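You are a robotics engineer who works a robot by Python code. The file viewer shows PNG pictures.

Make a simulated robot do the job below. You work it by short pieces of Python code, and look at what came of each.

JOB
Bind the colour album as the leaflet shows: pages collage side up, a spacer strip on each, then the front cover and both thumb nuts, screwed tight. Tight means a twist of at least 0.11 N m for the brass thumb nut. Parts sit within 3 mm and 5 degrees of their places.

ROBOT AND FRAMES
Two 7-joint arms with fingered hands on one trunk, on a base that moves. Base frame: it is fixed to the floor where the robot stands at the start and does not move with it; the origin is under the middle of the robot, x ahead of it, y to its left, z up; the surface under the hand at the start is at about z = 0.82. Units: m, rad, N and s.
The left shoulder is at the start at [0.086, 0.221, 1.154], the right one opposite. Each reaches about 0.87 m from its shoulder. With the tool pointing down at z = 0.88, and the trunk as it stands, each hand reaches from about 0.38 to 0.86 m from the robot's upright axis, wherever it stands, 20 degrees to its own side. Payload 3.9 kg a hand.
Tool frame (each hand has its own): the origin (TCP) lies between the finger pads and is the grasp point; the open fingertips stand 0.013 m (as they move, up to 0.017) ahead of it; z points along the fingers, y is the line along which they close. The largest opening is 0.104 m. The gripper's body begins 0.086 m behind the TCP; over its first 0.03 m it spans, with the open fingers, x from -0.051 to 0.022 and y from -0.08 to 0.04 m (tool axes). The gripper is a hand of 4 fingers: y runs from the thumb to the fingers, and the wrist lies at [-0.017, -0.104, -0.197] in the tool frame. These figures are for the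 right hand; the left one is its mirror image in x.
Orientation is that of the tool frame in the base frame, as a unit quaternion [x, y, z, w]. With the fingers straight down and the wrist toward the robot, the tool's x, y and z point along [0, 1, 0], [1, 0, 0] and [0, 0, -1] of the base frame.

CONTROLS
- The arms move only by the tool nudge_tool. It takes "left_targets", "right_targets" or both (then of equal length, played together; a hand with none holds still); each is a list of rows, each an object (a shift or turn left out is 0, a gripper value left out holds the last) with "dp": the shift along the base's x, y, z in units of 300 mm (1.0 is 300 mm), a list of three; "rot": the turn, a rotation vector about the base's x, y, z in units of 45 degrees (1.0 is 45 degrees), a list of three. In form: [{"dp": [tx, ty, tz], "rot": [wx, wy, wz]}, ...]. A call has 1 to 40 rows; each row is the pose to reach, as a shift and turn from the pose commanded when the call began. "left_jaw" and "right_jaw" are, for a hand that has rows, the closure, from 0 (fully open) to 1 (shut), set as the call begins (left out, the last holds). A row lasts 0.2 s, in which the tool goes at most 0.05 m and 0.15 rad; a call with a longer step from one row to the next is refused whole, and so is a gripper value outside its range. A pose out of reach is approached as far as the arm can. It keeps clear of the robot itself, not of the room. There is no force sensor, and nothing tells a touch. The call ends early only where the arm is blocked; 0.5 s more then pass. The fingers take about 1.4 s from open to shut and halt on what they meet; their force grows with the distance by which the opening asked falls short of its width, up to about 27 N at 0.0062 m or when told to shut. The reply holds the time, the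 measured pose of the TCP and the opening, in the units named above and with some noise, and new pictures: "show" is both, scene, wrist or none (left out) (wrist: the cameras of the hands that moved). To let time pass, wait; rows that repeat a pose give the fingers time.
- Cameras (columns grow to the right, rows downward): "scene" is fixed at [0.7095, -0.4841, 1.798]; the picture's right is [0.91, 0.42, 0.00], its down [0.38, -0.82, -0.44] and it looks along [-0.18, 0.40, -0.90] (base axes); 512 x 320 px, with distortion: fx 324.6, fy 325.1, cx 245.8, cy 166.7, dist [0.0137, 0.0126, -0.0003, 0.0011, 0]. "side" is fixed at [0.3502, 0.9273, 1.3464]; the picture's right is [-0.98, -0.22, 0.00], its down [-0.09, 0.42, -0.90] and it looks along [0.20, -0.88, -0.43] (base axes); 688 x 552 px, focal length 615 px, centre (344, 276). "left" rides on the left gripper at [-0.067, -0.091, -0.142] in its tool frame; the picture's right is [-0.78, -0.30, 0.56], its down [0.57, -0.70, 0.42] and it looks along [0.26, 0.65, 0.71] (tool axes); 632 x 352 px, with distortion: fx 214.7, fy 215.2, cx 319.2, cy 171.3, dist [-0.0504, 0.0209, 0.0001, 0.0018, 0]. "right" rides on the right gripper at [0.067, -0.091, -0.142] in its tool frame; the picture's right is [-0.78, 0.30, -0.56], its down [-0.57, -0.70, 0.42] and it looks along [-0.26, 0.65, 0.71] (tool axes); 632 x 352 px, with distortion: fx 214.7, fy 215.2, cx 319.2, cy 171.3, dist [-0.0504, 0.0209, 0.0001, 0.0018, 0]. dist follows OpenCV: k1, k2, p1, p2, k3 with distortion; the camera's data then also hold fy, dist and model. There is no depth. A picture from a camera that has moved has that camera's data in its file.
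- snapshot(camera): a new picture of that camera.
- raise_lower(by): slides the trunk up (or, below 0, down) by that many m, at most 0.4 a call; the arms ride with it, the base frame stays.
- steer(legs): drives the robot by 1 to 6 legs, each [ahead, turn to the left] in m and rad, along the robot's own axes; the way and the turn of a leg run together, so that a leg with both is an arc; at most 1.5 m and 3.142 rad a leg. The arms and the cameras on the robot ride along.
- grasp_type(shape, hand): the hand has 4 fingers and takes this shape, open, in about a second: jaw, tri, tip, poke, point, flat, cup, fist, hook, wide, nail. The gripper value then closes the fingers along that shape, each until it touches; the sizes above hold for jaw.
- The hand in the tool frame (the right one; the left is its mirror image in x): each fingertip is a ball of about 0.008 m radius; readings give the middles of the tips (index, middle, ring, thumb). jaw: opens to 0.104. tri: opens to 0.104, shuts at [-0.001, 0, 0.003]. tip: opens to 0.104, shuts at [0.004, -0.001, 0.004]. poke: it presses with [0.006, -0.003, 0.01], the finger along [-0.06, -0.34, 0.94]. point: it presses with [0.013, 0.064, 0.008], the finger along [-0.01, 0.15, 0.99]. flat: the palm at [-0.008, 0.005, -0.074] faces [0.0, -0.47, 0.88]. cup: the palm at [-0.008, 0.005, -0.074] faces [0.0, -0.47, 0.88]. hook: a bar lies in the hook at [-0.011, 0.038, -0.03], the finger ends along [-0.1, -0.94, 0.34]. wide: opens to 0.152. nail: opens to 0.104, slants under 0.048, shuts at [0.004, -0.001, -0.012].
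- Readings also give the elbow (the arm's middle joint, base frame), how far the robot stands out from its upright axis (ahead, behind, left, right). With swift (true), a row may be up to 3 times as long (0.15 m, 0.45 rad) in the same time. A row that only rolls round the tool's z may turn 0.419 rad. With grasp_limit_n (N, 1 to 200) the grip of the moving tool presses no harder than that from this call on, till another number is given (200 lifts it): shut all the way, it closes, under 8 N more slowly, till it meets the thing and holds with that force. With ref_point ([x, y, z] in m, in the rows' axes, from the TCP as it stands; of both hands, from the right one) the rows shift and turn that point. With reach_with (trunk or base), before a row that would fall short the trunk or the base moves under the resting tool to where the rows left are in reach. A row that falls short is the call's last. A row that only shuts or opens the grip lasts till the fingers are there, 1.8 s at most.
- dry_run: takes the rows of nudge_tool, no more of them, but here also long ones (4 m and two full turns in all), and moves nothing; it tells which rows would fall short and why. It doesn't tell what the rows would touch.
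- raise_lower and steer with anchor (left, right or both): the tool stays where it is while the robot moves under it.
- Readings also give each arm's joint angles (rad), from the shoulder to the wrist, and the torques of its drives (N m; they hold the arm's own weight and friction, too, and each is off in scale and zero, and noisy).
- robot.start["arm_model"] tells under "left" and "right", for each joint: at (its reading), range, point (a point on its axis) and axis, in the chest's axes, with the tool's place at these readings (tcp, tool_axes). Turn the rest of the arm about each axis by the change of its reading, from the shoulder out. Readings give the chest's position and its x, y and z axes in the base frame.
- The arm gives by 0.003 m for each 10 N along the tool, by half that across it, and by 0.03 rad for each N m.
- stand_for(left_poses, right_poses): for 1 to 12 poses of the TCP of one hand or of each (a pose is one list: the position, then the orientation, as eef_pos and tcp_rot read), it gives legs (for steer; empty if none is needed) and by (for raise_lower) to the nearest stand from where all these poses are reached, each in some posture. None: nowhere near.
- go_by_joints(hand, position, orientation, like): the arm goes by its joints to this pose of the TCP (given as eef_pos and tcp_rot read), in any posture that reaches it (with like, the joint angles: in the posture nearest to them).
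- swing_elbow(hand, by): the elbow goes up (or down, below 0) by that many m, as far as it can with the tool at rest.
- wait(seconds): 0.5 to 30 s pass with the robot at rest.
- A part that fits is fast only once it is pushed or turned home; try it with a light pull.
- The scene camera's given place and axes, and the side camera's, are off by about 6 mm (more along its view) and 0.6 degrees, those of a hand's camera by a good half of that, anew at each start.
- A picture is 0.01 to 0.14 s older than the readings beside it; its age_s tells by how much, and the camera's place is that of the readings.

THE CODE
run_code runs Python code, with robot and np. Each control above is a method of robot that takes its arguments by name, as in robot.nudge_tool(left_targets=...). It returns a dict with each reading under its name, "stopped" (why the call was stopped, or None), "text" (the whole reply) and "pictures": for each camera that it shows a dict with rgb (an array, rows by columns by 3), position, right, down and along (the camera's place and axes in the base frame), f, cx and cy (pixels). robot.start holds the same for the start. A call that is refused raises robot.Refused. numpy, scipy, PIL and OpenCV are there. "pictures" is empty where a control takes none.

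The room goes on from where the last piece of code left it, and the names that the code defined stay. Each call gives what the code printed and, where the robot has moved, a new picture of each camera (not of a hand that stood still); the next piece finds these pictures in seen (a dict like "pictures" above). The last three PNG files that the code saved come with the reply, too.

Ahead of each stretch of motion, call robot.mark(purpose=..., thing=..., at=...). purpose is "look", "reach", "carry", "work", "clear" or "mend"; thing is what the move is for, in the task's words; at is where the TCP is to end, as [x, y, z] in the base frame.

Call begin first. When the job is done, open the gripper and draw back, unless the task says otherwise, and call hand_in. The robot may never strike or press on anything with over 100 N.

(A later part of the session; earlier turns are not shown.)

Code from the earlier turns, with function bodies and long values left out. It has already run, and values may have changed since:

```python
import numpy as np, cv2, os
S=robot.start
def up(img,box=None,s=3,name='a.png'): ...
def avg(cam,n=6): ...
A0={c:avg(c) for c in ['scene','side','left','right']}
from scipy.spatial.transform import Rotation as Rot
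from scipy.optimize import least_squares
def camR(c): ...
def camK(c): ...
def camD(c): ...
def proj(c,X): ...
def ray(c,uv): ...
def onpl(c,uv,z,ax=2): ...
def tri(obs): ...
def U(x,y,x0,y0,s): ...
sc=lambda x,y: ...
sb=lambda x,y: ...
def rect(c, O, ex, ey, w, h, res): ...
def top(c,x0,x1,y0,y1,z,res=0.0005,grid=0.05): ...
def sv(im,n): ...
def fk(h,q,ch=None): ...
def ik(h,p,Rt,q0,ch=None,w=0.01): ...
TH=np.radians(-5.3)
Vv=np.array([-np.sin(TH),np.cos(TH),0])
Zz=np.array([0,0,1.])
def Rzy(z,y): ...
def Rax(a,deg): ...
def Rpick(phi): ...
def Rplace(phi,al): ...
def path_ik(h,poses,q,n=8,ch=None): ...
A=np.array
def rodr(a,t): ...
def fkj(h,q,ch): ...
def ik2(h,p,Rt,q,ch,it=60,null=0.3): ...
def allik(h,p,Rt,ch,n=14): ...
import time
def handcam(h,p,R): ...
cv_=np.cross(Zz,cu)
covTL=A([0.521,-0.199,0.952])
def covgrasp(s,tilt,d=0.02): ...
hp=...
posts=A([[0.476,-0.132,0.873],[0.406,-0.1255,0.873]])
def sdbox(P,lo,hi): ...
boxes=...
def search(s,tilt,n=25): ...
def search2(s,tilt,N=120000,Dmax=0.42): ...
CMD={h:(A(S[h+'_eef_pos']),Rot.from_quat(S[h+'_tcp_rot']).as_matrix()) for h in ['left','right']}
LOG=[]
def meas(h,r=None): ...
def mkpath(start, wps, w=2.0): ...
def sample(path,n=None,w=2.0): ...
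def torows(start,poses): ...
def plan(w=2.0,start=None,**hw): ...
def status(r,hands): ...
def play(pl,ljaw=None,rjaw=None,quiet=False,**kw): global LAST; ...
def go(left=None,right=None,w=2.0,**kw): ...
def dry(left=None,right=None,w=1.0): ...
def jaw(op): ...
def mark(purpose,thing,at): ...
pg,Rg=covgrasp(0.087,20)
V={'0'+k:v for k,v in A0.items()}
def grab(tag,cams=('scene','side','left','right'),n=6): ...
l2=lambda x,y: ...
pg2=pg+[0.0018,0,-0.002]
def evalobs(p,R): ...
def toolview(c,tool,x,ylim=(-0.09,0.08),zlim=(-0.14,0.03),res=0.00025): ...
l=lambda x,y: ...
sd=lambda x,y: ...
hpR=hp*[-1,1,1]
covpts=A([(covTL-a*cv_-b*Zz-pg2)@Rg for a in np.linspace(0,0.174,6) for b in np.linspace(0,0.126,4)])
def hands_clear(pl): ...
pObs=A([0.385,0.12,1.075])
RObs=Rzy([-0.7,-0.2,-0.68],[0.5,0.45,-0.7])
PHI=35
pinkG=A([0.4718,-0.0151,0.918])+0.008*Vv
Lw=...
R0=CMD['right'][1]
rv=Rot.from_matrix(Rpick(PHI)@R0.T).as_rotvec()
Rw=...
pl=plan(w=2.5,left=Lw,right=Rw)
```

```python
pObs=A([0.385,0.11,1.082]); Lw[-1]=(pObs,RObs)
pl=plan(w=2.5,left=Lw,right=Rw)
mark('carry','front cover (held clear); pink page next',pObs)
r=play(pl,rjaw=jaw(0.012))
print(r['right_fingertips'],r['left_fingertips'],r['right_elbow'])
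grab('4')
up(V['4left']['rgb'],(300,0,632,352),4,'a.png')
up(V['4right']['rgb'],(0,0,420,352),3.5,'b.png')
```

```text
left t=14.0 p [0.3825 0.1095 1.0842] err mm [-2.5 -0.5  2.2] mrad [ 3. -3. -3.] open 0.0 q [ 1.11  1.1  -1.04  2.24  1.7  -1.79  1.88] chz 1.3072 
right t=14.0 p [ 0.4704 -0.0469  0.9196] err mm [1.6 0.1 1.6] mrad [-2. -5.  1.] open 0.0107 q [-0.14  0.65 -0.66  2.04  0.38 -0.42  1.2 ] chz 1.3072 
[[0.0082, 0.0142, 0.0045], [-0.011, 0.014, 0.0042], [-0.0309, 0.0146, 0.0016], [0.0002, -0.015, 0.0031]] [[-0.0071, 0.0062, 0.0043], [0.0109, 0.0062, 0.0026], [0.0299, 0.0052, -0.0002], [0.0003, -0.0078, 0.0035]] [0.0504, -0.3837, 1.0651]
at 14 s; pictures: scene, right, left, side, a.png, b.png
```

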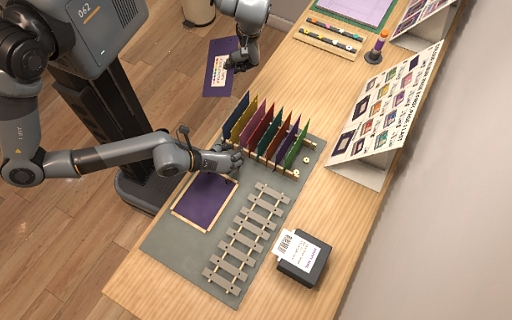

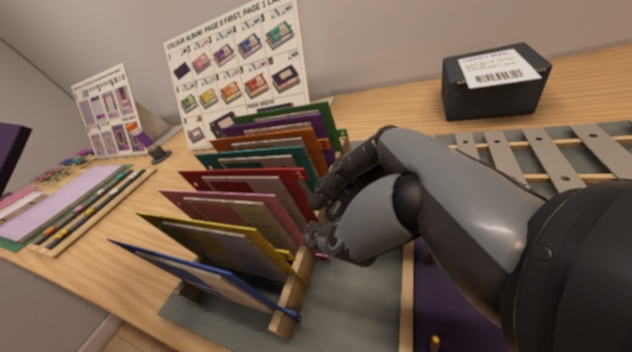

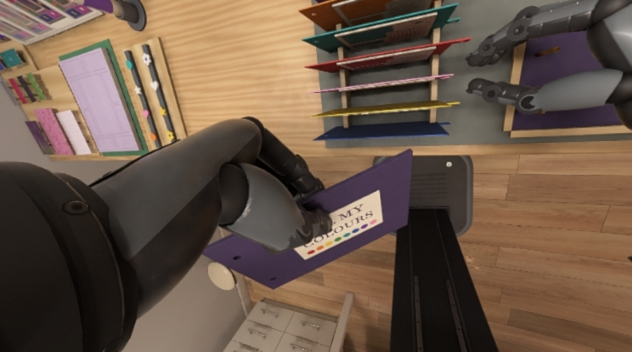

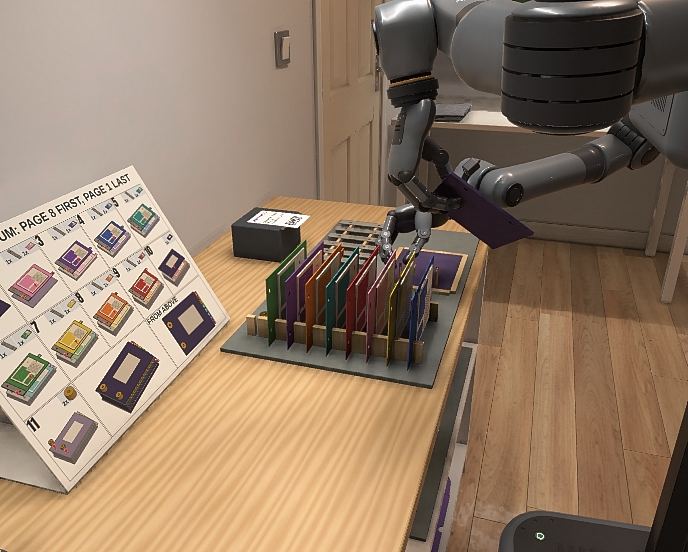

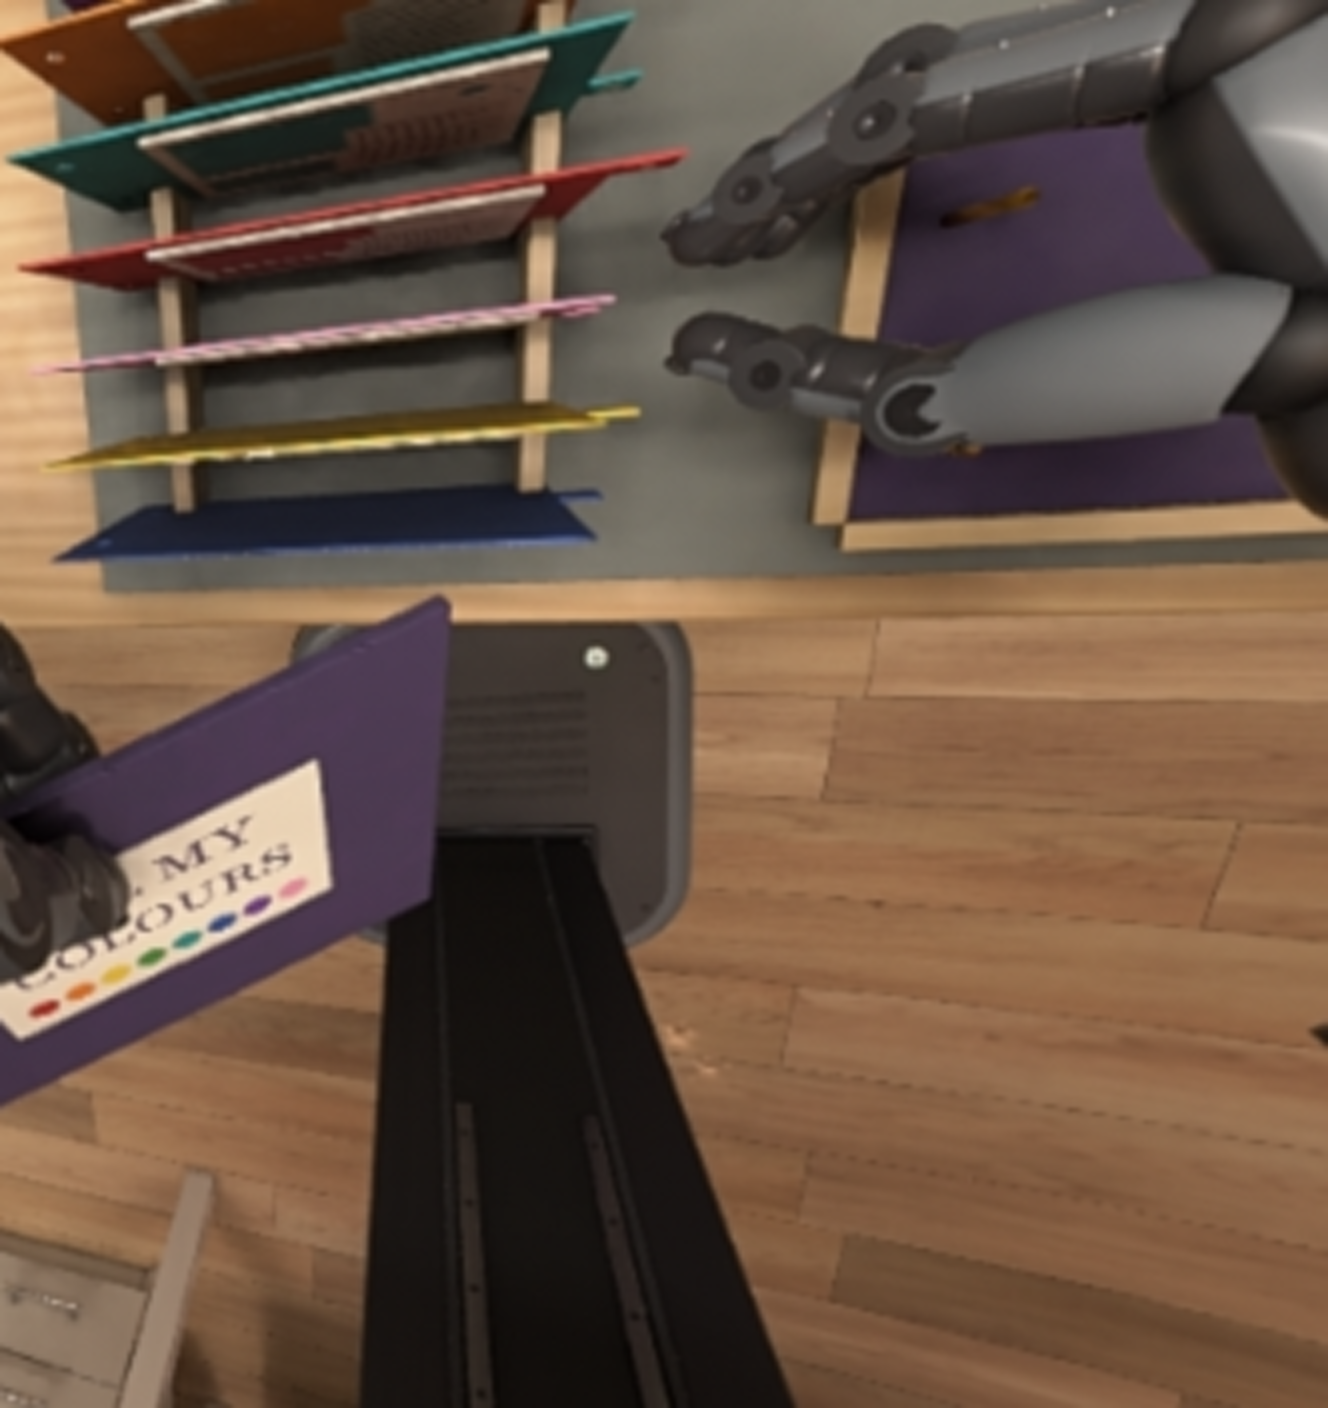

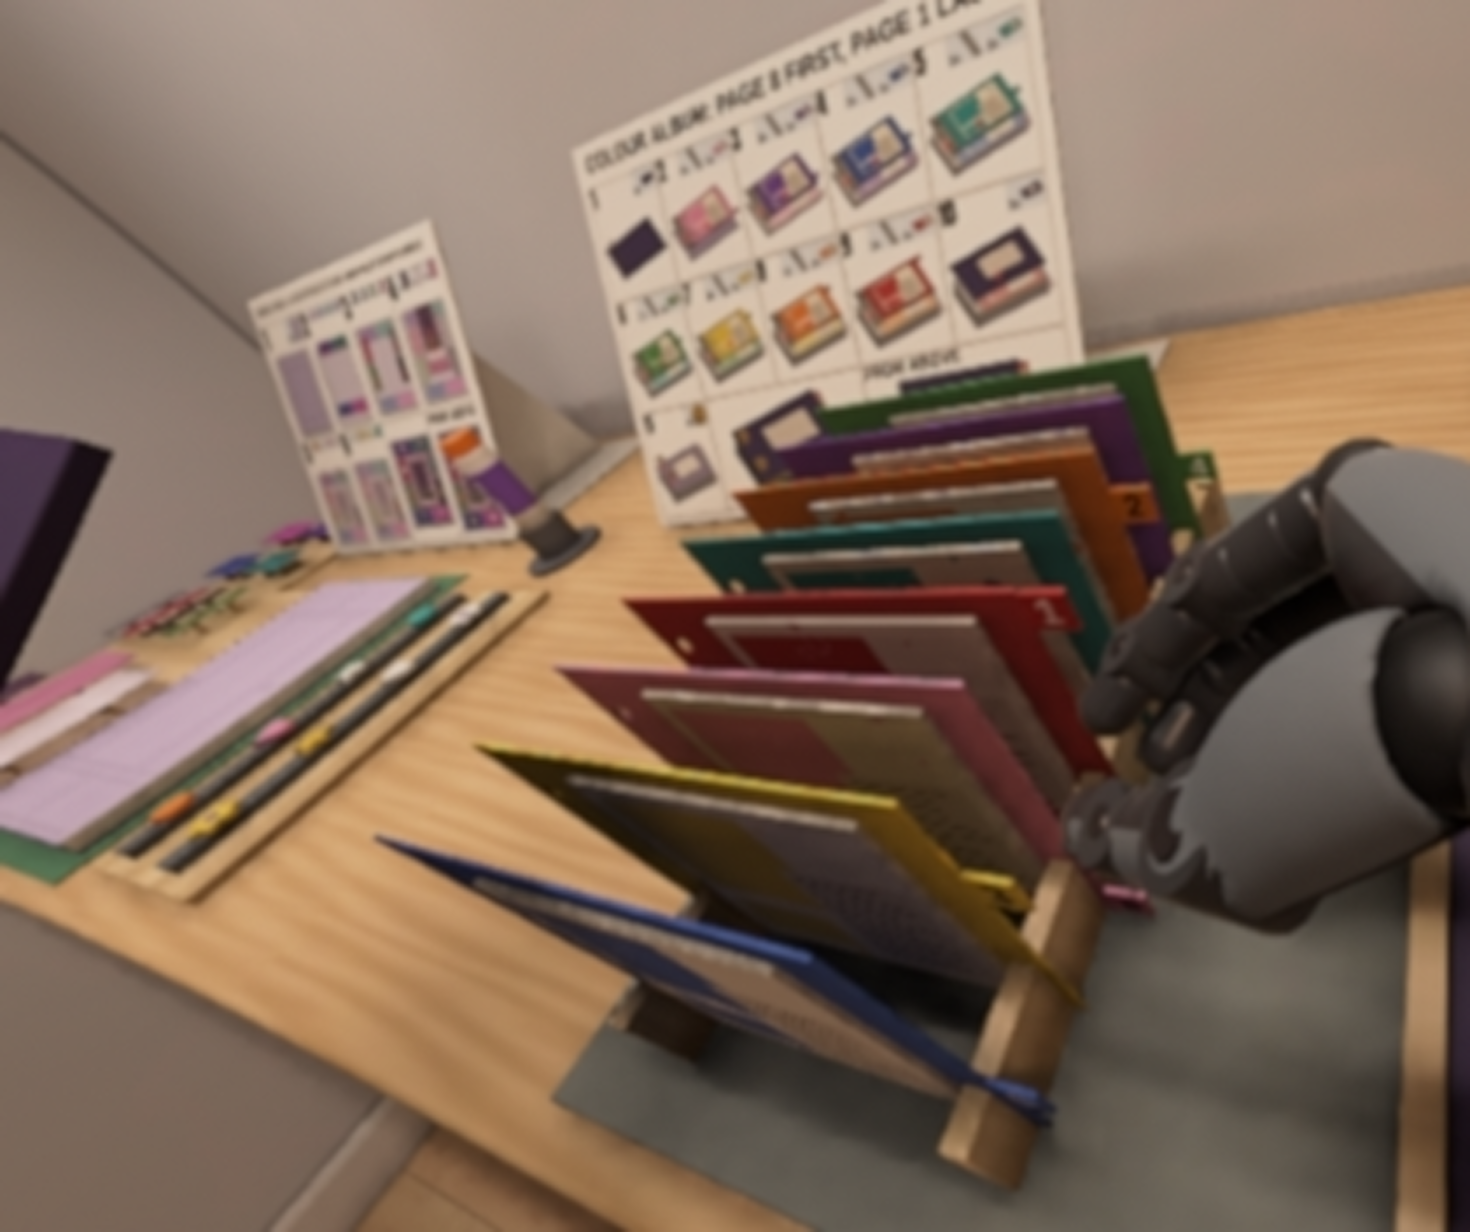

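```python
from scipy.ndimage import map_coordinates, gaussian_filter1d
def Rz(t): return rodr(Zz,t)
# readings for stored views
RD={'0':S,'2':LOG[0],'3':LOG[2],'4':LOG[3]}
def robot_spheres(r,own=None):
    out=[]
    for h in ['left','right']:
        p,R=meas(h,r); sx=1 if h=='right' else -1; T=A(r[h+'_fingertips']); L=[]
        for i,t in enumerate(T[:3]):
            mcp=A([sx*[0.012,-0.011,-0.035][i],0.028,-0.082]); pip=(mcp+t)/2+[0,0.017,0.008]
            for a,b in [(mcp,pip),(pip,t)]:
                for s in np.linspace(0,1,5): L.append((*(a+(b-a)*s),0.0125))
        for s in np.linspace(0,1,9): L.append((*(T[3]+(A([sx*0.008,-0.035,-0.105])-T[3])*s+[0,-0.008*np.sin(np.pi*s),0]),0.011+0.008*s))
        for x in (0.005,-0.012,-0.032):
            for y,z in [(0.022,-0.09),(0,-0.1),(-0.02,-0.112),(-0.04,-0.125)]: L.append((sx*x,y,z,0.022))
        for s in np.linspace(0,1,4): L.append((sx*-0.017,-0.06-0.044*s,-0.135-0.062*s,0.042+0.01*s))
        if h!=own:
            for s in np.linspace(0,1,4): L.append((sx*(0.02+0.05*s),-0.09,-0.15,0.022))
        L=A(L); out.append(np.c_[p+L[:,:3]@R.T,L[:,3]])
        e=A(r[h+'_elbow']); w=p+R@A([sx*-0.017,-0.104,-0.197]); sh=A(r['chest position'])+[0.086,-sx*0.221,0.007]
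        out.append(A([(*(e+(w-e)*s),0.075-0.02*s) for s in np.linspace(0,0.8,8)]+[(*(sh+(e-sh)*s),0.08) for s in np.linspace(0,1,7)]))
    return np.vstack(out)
r1=dict(S); r1['right_eef_pos']=V['1right']['tool'][0]; r1['left_elbow']=[0.2464,0.3974,1.1465]; r1['right_elbow']=[0.2201,-0.479,1.3112]; r1['chest position']=[0,0,1.3087]; RD['1']=r1
for k,c in V.items(): c['rd']=RD[k[0]]
CAL={c:np.zeros(6) for c in ['left','right','scene','side']}
def corr(c,d=None,extra=None):
    d=CAL[c['cam']] if d is None else d
    if extra is not None: d=d+extra
    q=dict(c); M=camR(c); q['position']=c['position']+d[:3]@M
    q['right'],q['down'],q['along']=Rot.from_rotvec(d[3:]).as_matrix().T@M; return q
# boxes: (centre,R,half)
EDG=[(a,s1,s2) for a in range(3) for s1 in (-1,1) for s2 in (-1,1)]
def raybox(o,D,b):
    c,R,h=b[:3]; oo=(o-c)@R; d=D@R; d=np.where(np.abs(d)<1e-12,1e-12,d)
    t1=(-h-oo)/d; t2=(h-oo)/d; tn=np.minimum(t1,t2).max(1); tf=np.maximum(t1,t2).min(1)
    return np.where((tn<tf)&(tf>0),tn,np.inf)
def raysph(o,D,Sp):
    v=Sp[:,:3]-o; t=D@v.T; d2=(v*v).sum(1)-t*t
    return np.where((d2<Sp[:,3]**2)&(t>0),t-np.sqrt(np.maximum(Sp[:,3]**2-d2,0)),np.inf).min(1)
def edgemeas(c,boxes_,names,sph,rng_=3.0,step=3.0,minlen=0.015,ming=5,skipocc=()):
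    img=c['rgb'].astype(np.float32); H,W=img.shape[:2]; o=c['position']; out=[]
    for nm in names:
        cen,R,h=boxes_[nm][:3]; ol=(o-cen)@R
        for a,s1,s2 in EDG:
            b1,b2=[(1,2),(0,2),(0,1)][a]
            if 2*h[a]<minlen or (s1*ol[b1]>h[b1])==(s2*ol[b2]>h[b2]): continue
            e=np.zeros((2,3)); e[:,a]=[-1,1]; e[:,b1]=s1; e[:,b2]=s2
            E=cen+(e*h)@R.T
            if ((E-o)@camR(c)[2]).min()<0.03: continue
            n=int(np.clip(np.linalg.norm(np.diff(proj(c,E),axis=0))/step,0,60))
            if n<3: continue
            s=(np.arange(1,n)+0.0)/n; L=e[0]+(e[1]-e[0])*s[:,None]; X=cen+(L*h)@R.T
            uv=proj(c,X); T=proj(c,X+R[:,a]*1e-3)-uv; T/=np.linalg.norm(T,axis=1)[:,None]; N=np.c_[-T[:,1],T[:,0]]
            Y=(X-o)@camR(c).T
            ok=(uv[:,0]>5)&(uv[:,0]<W-6)&(uv[:,1]>5)&(uv[:,1]<H-6)&(np.hypot(Y[:,0],Y[:,1])/Y[:,2]<1.9)
            if not ok.any(): continue
            L,X,uv,T,N=[z[ok] for z in (L,X,uv,T,N)]; dist=np.linalg.norm(X-o,axis=1); ok=np.ones(len(X),bool)
            for off in (-2.5,0,2.5):
                D=ray(c,uv+off*N)
                if sph is not None: ok&=raysph(o,D,sph)>dist
                for n2,b in boxes_.items():
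                    if n2!=nm and n2 not in ('mat','back') and (nm,n2) not in skipocc: ok&=raybox(o,D,b)>dist-0.004
            if not ok.any(): continue
            L,uv,T,N=[z[ok] for z in (L,uv,T,N)]
            tt=np.arange(-rng_-1,rng_+1.01,0.25); G=uv[:,None,None]+tt[None,:,None,None]*N[:,None,None]+A([-1,0,1.])[None,None,:,None]*T[:,None,None]
            Pf=cv2.remap(img,G[...,0].reshape(len(uv),-1).astype(np.float32),G[...,1].reshape(len(uv),-1).astype(np.float32),cv2.INTER_CUBIC).reshape(len(uv),len(tt),3,3).mean(2)
            g=np.linalg.norm(gaussian_filter1d(Pf,2.0,axis=1,order=1,mode='nearest'),axis=2)*4
            gw=g*np.exp(-0.5*(tt/(rng_*0.9))**2)
            for i in range(len(uv)):
                pk=[j for j in range(4,len(tt)-4) if g[i,j]>=g[i,j-1] and g[i,j]>g[i,j+1] and g[i,j]>ming]
                if not pk: continue
                j=max(pk,key=lambda j:gw[i,j]); d=0.5*(g[i,j-1]-g[i,j+1])/(g[i,j-1]-2*g[i,j]+g[i,j+1])
                out.append((nm,L[i],uv[i]+N[i]*(tt[j]+0.25*d),N[i],g[i,j]))
    return out
def pack(ms):
    d={}
    for m in ms: d.setdefault(m[0],[]).append(m)
    return {k:(A([m[1] for m in v]),A([m[2] for m in v]),A([m[3] for m in v])) for k,v in d.items()}
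def edgeres(c,boxes_,pk):
    if not pk: return np.zeros(0)
    X=np.vstack([boxes_[k][0]+(v[0]*boxes_[k][2])@boxes_[k][1].T for k,v in pk.items()])
    return ((proj(c,X)-np.vstack([v[1] for v in pk.values()]))*np.vstack([v[2] for v in pk.values()])).sum(1)
def draw(c,boxes_,pk=None,box=None,s=3,names=None,pts=None,gamma=1.0):
    x0,y0,x1,y1=box or (0,0,c['rgb'].shape[1],c['rgb'].shape[0])
    im=cv2.resize(c['rgb'][y0:y1,x0:x1],None,fx=s,fy=s,interpolation=cv2.INTER_CUBIC)
    if gamma!=1: im=(255*(im/255.)**gamma).astype(np.uint8)
    tp=lambda uv:(((uv-[x0,y0])+0.5)*s-0.5)
    for nm in (names if names is not None else boxes_):
        cen,R,h=boxes_[nm][:3]; ol=(c['position']-cen)@R
        for a,s1,s2 in EDG:
            b1,b2=[(1,2),(0,2),(0,1)][a]
            if (s1*ol[b1]>h[b1])==(s2*ol[b2]>h[b2]): continue
            e=np.zeros((20,3)); e[:,a]=np.linspace(-1,1,20); e[:,b1]=s1; e[:,b2]=s2; X=cen+(e*h)@R.T
            Y=(X-c['position'])@camR(c).T; ok=(Y[:,2]>0.02)&(np.hypot(Y[:,0],Y[:,1])<2*Y[:,2])
            if ok.sum()>1: cv2.polylines(im,[(tp(proj(c,X[ok]))*16).astype(np.int32)],False,(0,255,255),1,cv2.LINE_AA,4)
    if pk:
        for k,v in pk.items():
            for u in tp(v[1]): cv2.circle(im,tuple(int(z) for z in u.round()),1,(255,0,0),-1)
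    if pts is not None:
        for u in tp(proj(c,pts)): cv2.drawMarker(im,tuple(int(z) for z in u.round()),(0,255,0),cv2.MARKER_CROSS,9,1)
    return im
COL=['blue','yellow','pink','red','teal','orange','purple','green']
PAR=dict(zm=0.826,mx=0.5315,my=-0.1355,mt=TH,mw=0.338,ml=0.612,jx=0.4345,jy=-0.2035,jt=TH,jw=0.127,jl=0.177,rw=0.010,rh=0.006,
 px=0.4165,py=0.0745,pt=TH,pitch=0.032,pw=0.170,ph=0.120,pth=0.002,sz=0.837,sl=0.120,sw=0.022,st=0.002)
sp0=[(0.6265,-0.1025),(0.6218,-0.1495),(0.6187,-0.198),(0.6125,-0.2335),(0.6073,-0.276),(0.603,-0.3215),(0.599,-0.366),(0.596,-0.4085)]
for i,(x,y) in enumerate(sp0): PAR['sx%d'%i]=x; PAR['sy%d'%i]=y; PAR['sa%d'%i]=TH
def model(P,pages=COL,spacers=range(8),cover=False):
    B={}; zm=P['zm']
    B['mat']=(A([P['mx'],P['my'],zm-0.003]),Rz(P['mt']),A([P['mw']/2,P['ml']/2,0.003]))
    R=Rz(P['jt']); c=A([P['jx'],P['jy'],zm+P['rh']/2]); w,l,rw=P['jw']/2,P['jl']/2,P['rw']/2
    for nm,o,h in [('jF',[w+rw,0,0],[rw,l]),('jN',[-w-rw,0,0],[rw,l]),('jL',[0,l+rw,0],[w,rw]),('jR',[0,-l-rw,0],[w,rw])]: B[nm]=(c+R@o,R,A([*h,P['rh']/2]))
    R=Rz(P['pt'])
    for i,nm in enumerate(COL):
        if nm in pages:
            c=A([P['px'],P['py'],zm+P['ph']/2])+R[:,0]*P['pitch']*i
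            B[nm]=(c,R,A([P['pth']/2,P['pw']/2,P['ph']/2]))
            B['c'+nm]=(c+R@A([-0.002,-0.012,0]),R,A([0.001,0.056,0.051]))
    c=A([P['px'],P['py'],zm+0.015])+R[:,0]*0.128
    B['rackR']=(c+R@A([0,-0.076,0]),R,A([0.142,0.005,0.015])); B['rackL']=(c+R@A([0,0.055,0]),R,A([0.142,0.005,0.015]))
    for i in spacers: B['s%d'%i]=(A([P['sx%d'%i],P['sy%d'%i],P['sz']-P['st']/2]),Rz(P['sa%d'%i]),A([P['sl']/2,P['sw']/2,P['st']/2]))
    if cover: B['cover']=(covTL-0.087*cv_-0.063*Zz,Rz(np.radians(-3.4)),A([0.005,0.09,0.065]))
    return B
B=model(PAR)
sv(draw(V['4left'],B,box=(300,0,632,170),s=4),'a.png'); sv(draw(V['4right'],B,box=(90,60,632,352),s=3),'b.png'); sv(draw(V['4scene'],B,box=(130,80,340,320),s=5),'c.png')
```

```text
at 14 s; pictures: a.png, b.png, c.png
```

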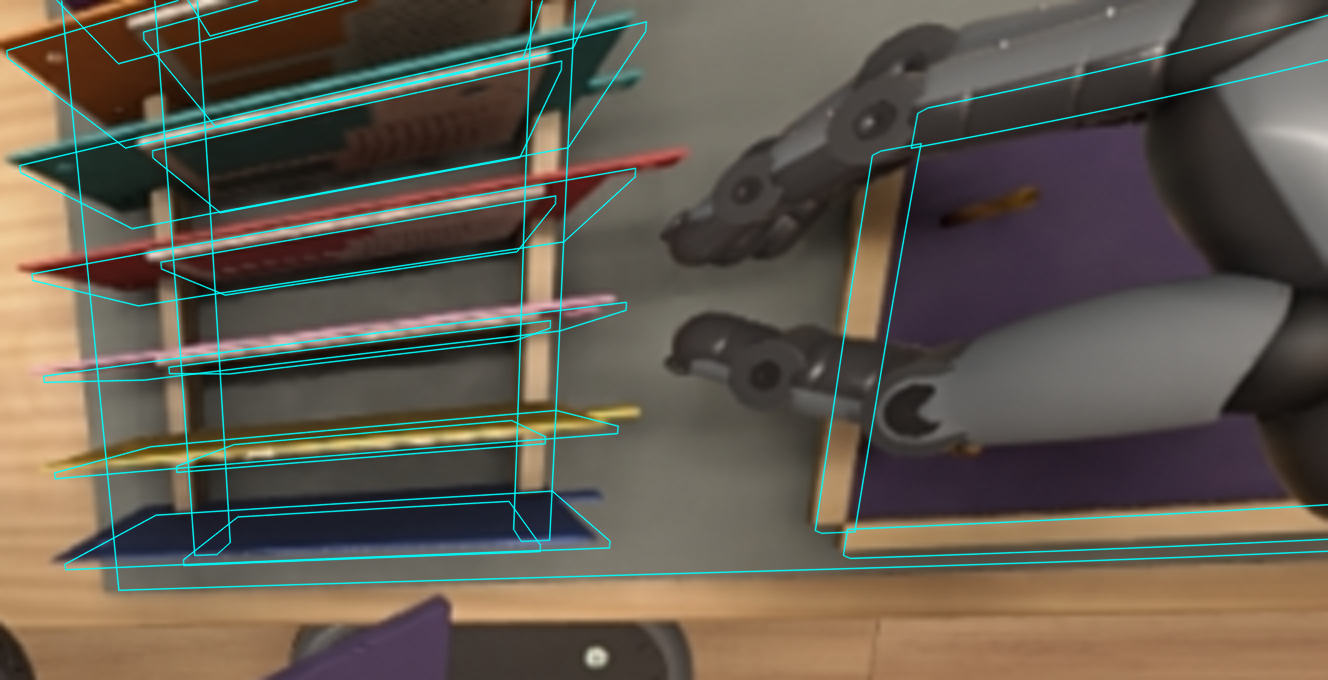

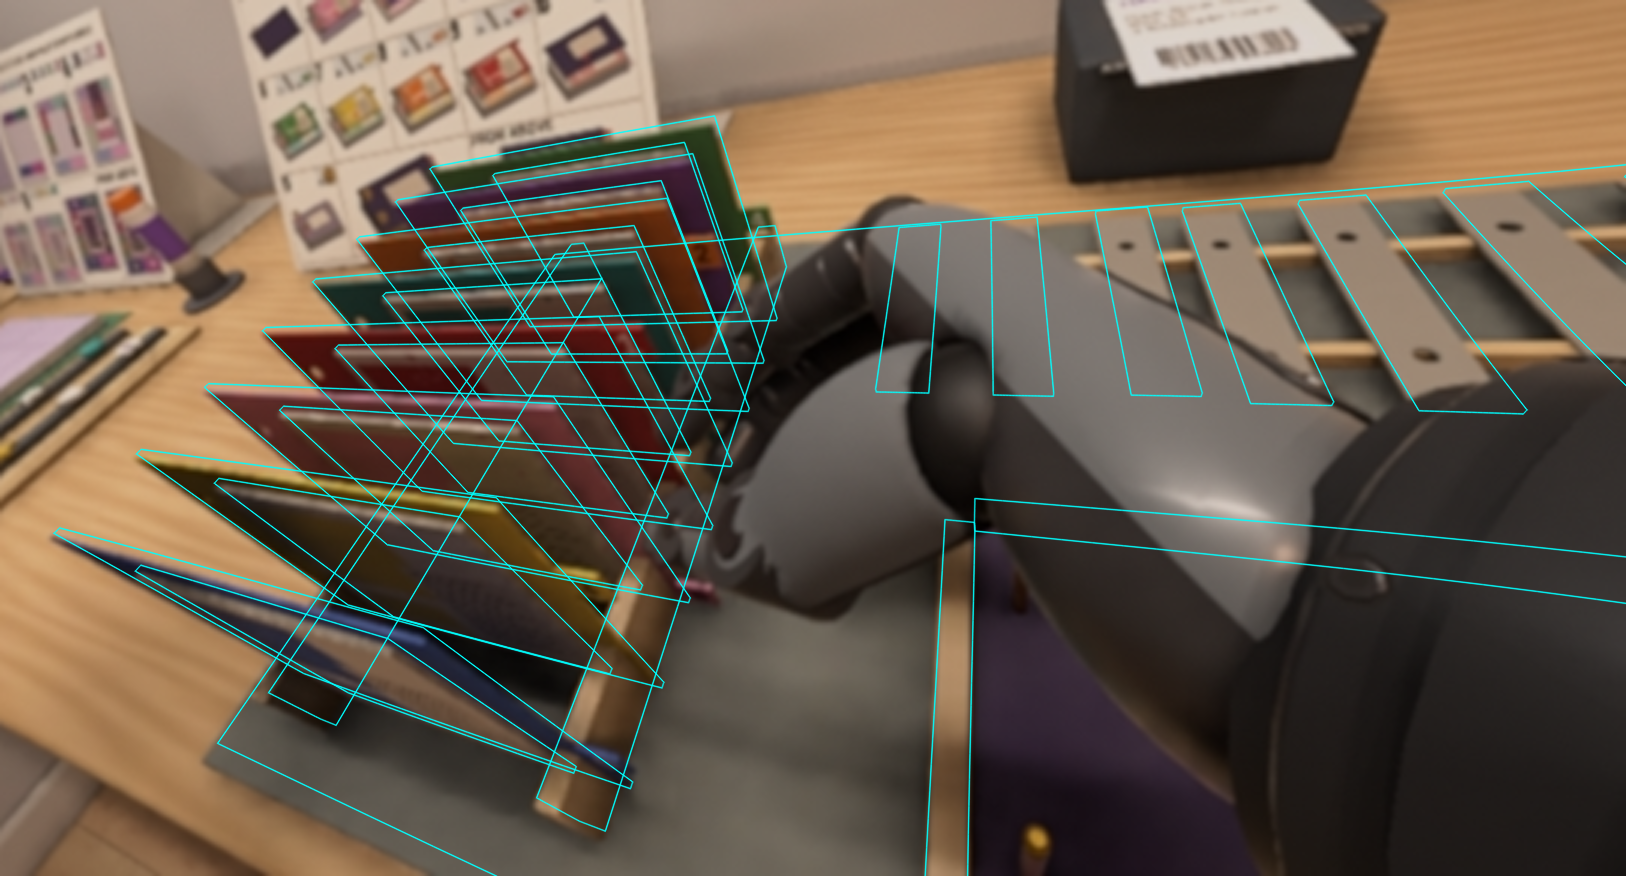

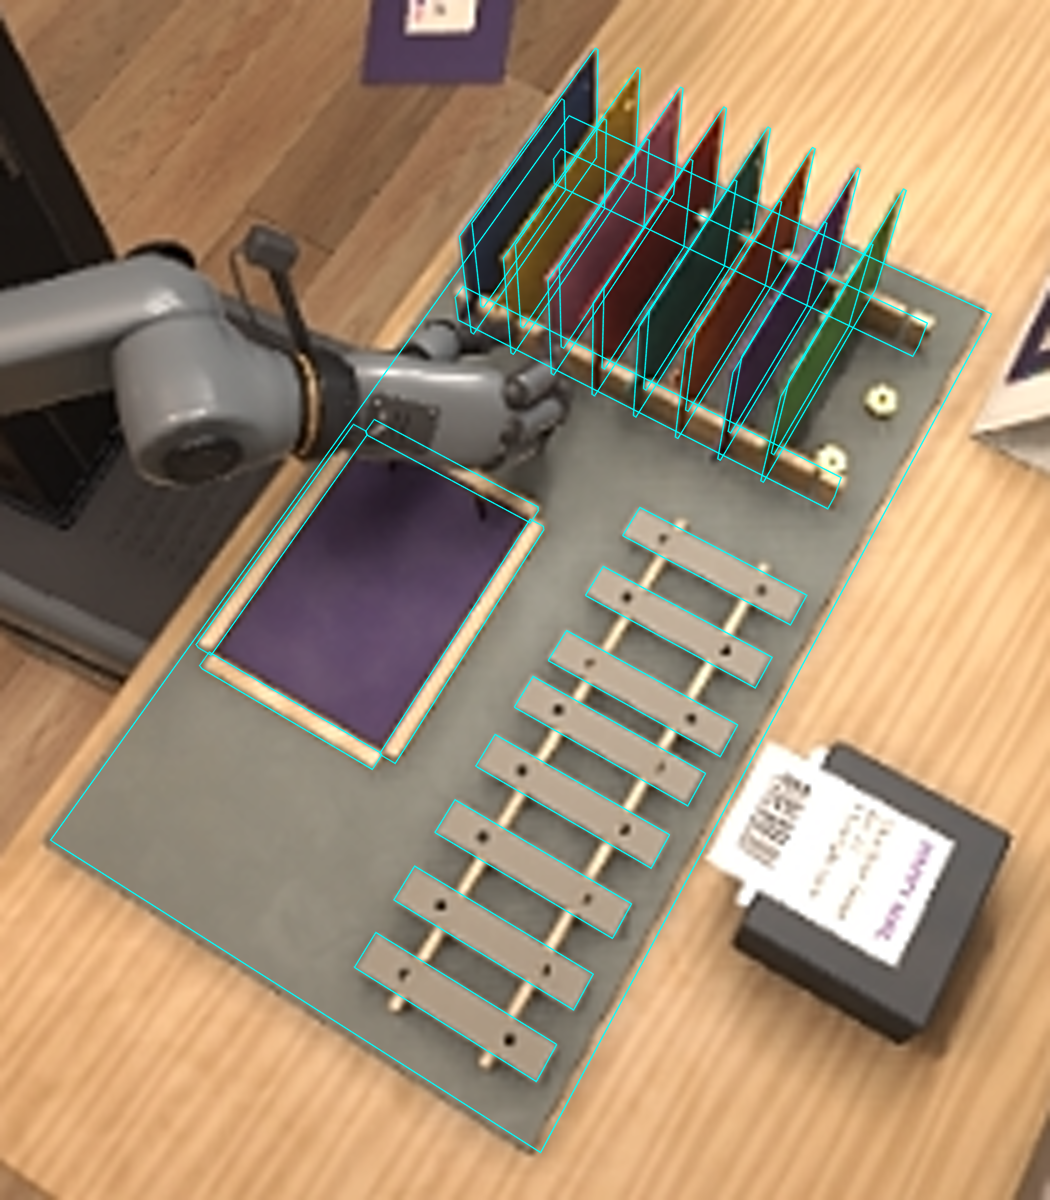

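```python
def mpt(P,B,nm):
    k,w=nm.split('.')
    if k in COL: c,R,h=B[k]; return c+R@A([0,h[1]*(1 if w=='TL' else -1),h[2]])
    if k=='mat': c,R,h=B[k]; return c+R@(h*[1 if w[0]=='F' else -1,1 if w[1]=='L' else -1,1])
    if k=='jig': return A([P['jx'],P['jy'],P['zm']+P['rh']])+Rz(P['jt'])@A([P['jw']/2*(1 if w[0]=='F' else -1),P['jl']/2*(1 if w[1]=='L' else -1),0])
    c,R,h=B['s%d'%(int(k[1])-1)]; return c+R@A([0.035*(1 if w=='f' else -1),0,h[2]])
PO=[]
def addp(v,crop,d):
    for nm,xy in d.items(): PO.append((v,nm,U(*xy,*crop)))
addp('4left',(300,0,4),{'teal.TL':(10,160),'teal.TR':(632,15),'red.TL':(21,268),'pink.TL':(32,372),'pink.TR':(614,299),'yellow.TL':(45,467),'yellow.TR':(606,421),'blue.TL':(55,560),'blue.TR':(597,539),'jig.NL':(843,524),'mat.NL':(105,590)})
addp('4right',(0,0,3.5),{'blue.TL':(377,837),'blue.TR':(810,958),'yellow.TL':(476,745),'yellow.TR':(895,802),'pink.TL':(555,667),'pink.TR':(962,683),'red.TL':(625,600),'teal.TL':(684,541),'teal.TR':(1062,512),'orange.TL':(734,492),'orange.TR':(1095,446),'purple.TR':(1123,394),'green.TR':(1147,356),'mat.NL':(553,1098)})
addp('4right',(90,60,3),{'s3.f':(1126,245),'s4.f':(1220,244),'s5.f':(1346,237),'s6.f':(1510,227),'s5.n':(1425,355)})
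addp('2left',(0,0,2.5),{'s8.f':(980,397),'s7.f':(924,421),'s6.f':(862,445),'s1.n':(570,656),'mat.FR':(1009,351),'jig.FR':(937,677),'jig.FL':(623,790)})
addp('3left',(150,60,4),{'s8.f':(926,329),'s7.f':(824,373),'s6.f':(711,417),'mat.FR':(982,253),'jig.FR':(829,832),'jig.FL':(241,1044)})
addp('0right',(0,0,4),{'jig.FL':(531,1043),'jig.FR':(977,1308),'s1.f':(798,683),'s1.n':(662,801),'s2.f':(885,751),'s2.n':(767,877),'s3.f':(977,816),'s4.f':(1037,867),'s4.n':(942,1003),'s5.f':(1110,921),'s5.n':(1028,1061),'s6.n':(1114,1119),'s6.f':(1184,977),'green.TR':(560,450),'purple.TR':(453,498),'orange.TR':(319,565),'teal.TR':(143,642),'mat.FL':(310,220)})
addp('0left',(300,0,4),{'s1.f':(809,505),'s1.n':(970,636),'s2.f':(948,433),'s2.n':(1148,559),'s3.f':(1108,345),'s4.f':(1265,274),'green.TR':(664,514),'green.TL':(178,788),'purple.TR':(741,589),'purple.TL':(205,867),'orange.TR':(833,678),'orange.TL':(240,963),'teal.TR':(945,788),'teal.TL':(276,1070),'red.TL':(318,1194),'pink.TL':(372,1342),'pink.TR':(1299,1105)})
addp('1scene',(160,155,11),{'jig.NL':(479,125),'jig.FL':(845,312),'jig.NR':(135,610)})
addp('4scene',(130,80,5),{'s1.n':(663,539),'s1.f':(762,590),'s2.n':(627,597),'s2.f':(726,651),'s3.n':(589,663),'s3.f':(691,718),'s4.n':(558,709),'s5.n':(522,770),'s5.f':(625,830),'s6.n':(483,836),'s6.f':(587,900),'s7.n':(441,905),'s7.f':(547,970),'s8.n':(403,973),'s8.f':(509,1040),'mat.FL':(990,313),'mat.FR':(541,1152),'mat.NR':(50,840),'green.TL':(905,190),'blue.TL':(597,47)})
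addp('1side',(375,230,12),{'jig.FR':(345,222),'jig.NR':(1052,308),'jig.NL':(905,722),'blue.TR':(707,285),'yellow.TR':(478,252),'pink.TR':(247,230)})
addp('1side',(200,170,5),{'green.TR':(529,349),'green.TL':(331,545),'purple.TR':(617,357),'purple.TL':(428,558),'orange.TL':(528,570),'teal.TL':(632,585),'red.TL':(736,598),'pink.TL':(841,614),'yellow.TL':(951,628),'blue.TL':(1060,645),'mat.FL':(104,892),'mat.NL':(1160,1077)})
CAMS=['left','right','scene','side']; VX={}
PRI=dict(pth=0.0003,st=0.0005,rh=0.002,rw=0.001,ph=0.0005,pw=0.0005,sl=0.0005,sw=0.001,pitch=0.0003)
PAR0=dict(PAR)
def ba(views,pobs,eobs,sigp=0.5,sige=0.7,fix=()):
    keys=[k for k in PAR if k not in fix]; hv=[v for v in views if V[v]['cam'] in ('left','right')]
    sc_=A([0.0033]*3+[0.005]*3); 
    x0=np.r_[[PAR[k] for k in keys],np.concatenate([CAL[c] for c in CAMS]),np.concatenate([VX.get(v,np.zeros(6)) for v in hv])]; n=len(keys)
    def un(x):
        P=dict(PAR); P.update(zip(keys,x[:n])); C={c:x[n+6*i:n+6*i+6] for i,c in enumerate(CAMS)}; E={v:x[n+24+6*i:n+30+6*i] for i,v in enumerate(hv)}; return P,C,E
    def f(x,split=False):
        P,C,E=un(x); B=model(P); out={}
        for v in views:
            c=corr(V[v],C[V[v]['cam']],E.get(v)); o=[q for q in pobs if q[0]==v]; rr=[]
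            if o: rr.append(((proj(c,A([mpt(P,B,q[1]) for q in o]))-A([q[2] for q in o]))/sigp).ravel())
            if v in eobs: rr.append(edgeres(c,B,eobs[v])/sige)
            out[v]=np.concatenate(rr) if rr else np.zeros(0)
        if split: return out
        d=np.concatenate(list(out.values())); d=np.sign(d)*np.sqrt(np.log1p(d*d))
        pr=[C[c]/(sc_*(1 if c in('left','right') else 1.8)) for c in CAMS]+[E[v]/A([0.0005]*3+[0.0012]*3) for v in hv]+[A([(P[k]-PAR0[k])/PRI.get(k,0.02) for k in keys])]
        return np.r_[d,np.concatenate(pr)]
    s=least_squares(f,x0,x_scale=0.001,max_nfev=15)
    P,C,E=un(s.x); PAR.update(P); CAL.update(C); VX.update(E)
    print({v:(len(r),round(float(np.median(np.abs(r))) if len(r) else 0,2)) for v,r in f(s.x,True).items()})
    return s
t0=time.time()
VS=['0left','0right','1right','2left','3left','4left','4right','1scene','4scene','1side']
ba(VS,PO,{})
print({k:round(v,4) for k,v in PAR.items()}); print({c:(CAL[c]*1e3).round(1) for c in CAMS}); print({c:(VX[c]*1e3).round(1) for c in VX}); print(time.time()-t0)
```

```text
{'0left': (34, 0.44), '0right': (36, 0.31), '1right': (0, 0), '2left': (14, 0.18), '3left': (12, 0.24), '4left': (22, 0.29), '4right': (38, 0.49), '1scene': (6, 0.41), '4scene': (40, 0.23), '1side': (36, 0.37)}
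{'zm': np.float64(0.8255), 'mx': np.float64(0.5277), 'my': np.float64(-0.1336), 'mt': np.float64(-0.0894), 'mw': np.float64(0.3374), 'ml': np.float64(0.6188), 'jx': np.float64(0.4361), 'jy': np.float64(-0.2013), 'jt': np.float64(-0.0905), 'jw': np.float64(0.1278), 'jl': np.float64(0.178), 'rw': np.float64(0.01), 'rh': np.float64(0.0063), 'px': np.float64(0.416), 'py': np.float64(0.0763), 'pt': np.float64(-0.0911), 'pitch': np.float64(0.032), 'pw': np.float64(0.1691), 'ph': np.float64(0.1203), 'pth': np.float64(0.002), 'sz': np.float64(0.8374), 'sl': np.float64(0.12), 'sw': np.float64(0.022), 'st': np.float64(0.002), 'sx0': np.float64(0.6265), 'sy0': np.float64(-0.1011), 'sa0': np.float64(-0.0918), 'sx1': np.float64(0.6217), 'sy1': np.float64(-0.1476), 'sa1': np.float64(-0.0891), 'sx2': np.float64(0.619), 'sy2': np.float64(-0.1961), 'sa2': np.float64(-0.0888), 'sx3': np.float64(0.6129), 'sy3': np.float64(-0.2313), 'sa3': np.float64(-0.0916), 'sx4': np.float64(0.6092), 'sy4': np.float64(-0.274), 'sa4': np.float64(-0.09), 'sx5': np.float64(0.6052), 'sy5': np.float64(-0.3196), 'sa5': np.float64(-0.0932), 'sx6': np.float64(0.6012), 'sy6': np.float64(-0.3651), 'sa6': np.float64(-0.0945), 'sx7': np.float64(0.5988), 'sy7': np.float64(-0.4073), 'sa7': np.float64(-0.0924)}
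{'left': array([ 1.8,  0.7,  2.8, -3.6,  3.9, -1. ]), 'right': array([-4. , -0.7,  0.3,  6.1,  6.2, -2.6]), 'scene': array([ 1.4, -1. ,  0.1,  0. , -0.8, -3.7]), 'side': array([ 0. ,  6.5, -2.3,  4.3, -1. ,  6.2])}
{'0left': array([ 0.1, -0.3, -0.1,  0.2,  0.4,  0.7]), '0right': array([-0.1, -0.1,  0. ,  0.2,  0.1,  0.5]), '1right': array([-0.,  0., -0., -0., -0.,  0.]), '2left': array([ 0.4,  0.1,  0. , -0.3,  0.7, -0.2]), '3left': array([-0.2, -0.1,  0.2,  0.2, -0.6, -0.3]), '4left': array([-0.2,  0.2, -0.1, -0.4, -0.3, -0.3]), '4right': array([-0. ,  0.1, -0. ,  0.2,  0.2, -0.7])}
5.072624921798706
at 14 s; pictures: none, as the robot has not moved
```

```python
for k,c in V.items(): c.setdefault('pages',list(COL)); c.setdefault('spacers',list(range(8))); c.setdefault('cover',k[0] in '0123'); c.setdefault('jig',True)
def cv(v): return corr(V[v],None,VX.get(v))
def getedges(v,rng_=1.5):
    c=cv(v); B=model(PAR,c['pages'],c['spacers'],c['cover']); sph=robot_spheres(c['rd'],c['cam'])
    if v[0] not in '012':
        p,R=meas('left',c['rd']); sph=np.r_[sph,np.c_[p+covpts@R.T,np.full(len(covpts),0.027)]]
    B.update(c.get('occ',{}))
    names=[n for n in B if n in COL or (n[0]=='j' and c['jig']) or n[0]=='s' or n=='mat']
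    return pack(edgemeas(c,B,names,sph,rng_=rng_,step=4.0,skipocc=[(n,'c'+n) for n in COL]))
for it in range(2):
    EO={v:getedges(v) for v in VS}
    s=ba(VS,PO,EO,sigp=0.5,sige=0.5)
print({k:round(float(v),4) for k,v in PAR.items()}); print({c:(CAL[c]*1e3).round(1) for c in CAMS}); print({c:(VX[c]*1e3).round(1) for c in VX})
B=model(PAR)
sv(draw(cv('4left'),B,EO['4left'],box=(300,0,632,170),s=4,names=[]),'a.png'); sv(draw(cv('0right'),B,EO['0right'],box=(0,0,400,352),s=3,names=[]),'b.png'); sv(draw(cv('1side'),B,EO['1side'],box=(200,190,500,400),s=4,names=[]),'c.png')
```

```text
{'0left': (646, 0.35), '0right': (674, 0.32), '1right': (640, 0.35), '2left': (287, 0.24), '3left': (129, 0.16), '4left': (436, 0.65), '4right': (453, 0.8), '1scene': (404, 0.3), '4scene': (475, 0.28), '1side': (579, 0.48)}
{'0left': (691, 0.45), '0right': (677, 0.29), '1right': (646, 0.33), '2left': (300, 0.23), '3left': (134, 0.24), '4left': (434, 0.48), '4right': (473, 0.7), '1scene': (412, 0.28), '4scene': (483, 0.3), '1side': (599, 0.49)}
{'zm': 0.8251, 'mx': 0.5253, 'my': -0.1337, 'mt': -0.0904, 'mw': 0.3402, 'ml': 0.621, 'jx': 0.4339, 'jy': -0.2009, 'jt': -0.0875, 'jw': 0.1288, 'jl': 0.1784, 'rw': 0.0094, 'rh': 0.0067, 'px': 0.4149, 'py': 0.0768, 'pt': -0.0893, 'pitch': 0.032, 'pw': 0.1687, 'ph': 0.1201, 'pth': 0.0016, 'sz': 0.8364, 'sl': 0.1195, 'sw': 0.0219, 'st': 0.0006, 'sx0': 0.6246, 'sy0': -0.1007, 'sa0': -0.086, 'sx1': 0.6198, 'sy1': -0.1472, 'sa1': -0.0839, 'sx2': 0.6172, 'sy2': -0.1957, 'sa2': -0.0841, 'sx3': 0.611, 'sy3': -0.2312, 'sa3': -0.084, 'sx4': 0.6079, 'sy4': -0.274, 'sa4': -0.0862, 'sx5': 0.6036, 'sy5': -0.3195, 'sa5': -0.087, 'sx6': 0.5988, 'sy6': -0.3649, 'sa6': -0.089, 'sx7': 0.5965, 'sy7': -0.4073, 'sa7': -0.0916}
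{'left': array([ 1.2,  1. ,  2.9, -9.9,  8.2, -2. ]), 'right': array([-4.1, -2.1, -0.4,  1.6,  3.5, -4. ]), 'scene': array([-0. ,  2. ,  0.2,  3.8, -0.5, -0.8]), 'side': array([ 1.7,  1.5, -3.3, -1.3, -0.7,  2.8])}
{'0left': array([-0.1, -0.2,  0.7, -0.5,  1.7,  1.2]), '0right': array([-0.2,  0.4,  0.3,  0.6, -0.2, -0.8]), '1right': array([ 0.6, -0.6,  0.7,  2.3, -0.9, -2.9]), '2left': array([ 0.8,  0.7, -0.8,  1. ,  0.6, -1.3]), '3left': array([-0.3, -0.2,  0.1,  1.5,  0.2, -0.4]), '4left': array([-0.3, -0.3,  0. , -2.7, -2. ,  0.4]), '4right': array([-0.6,  0.1, -1. , -2.8,  1.3,  3.4])}
at 14 s; pictures: a.png, b.png, c.png
```

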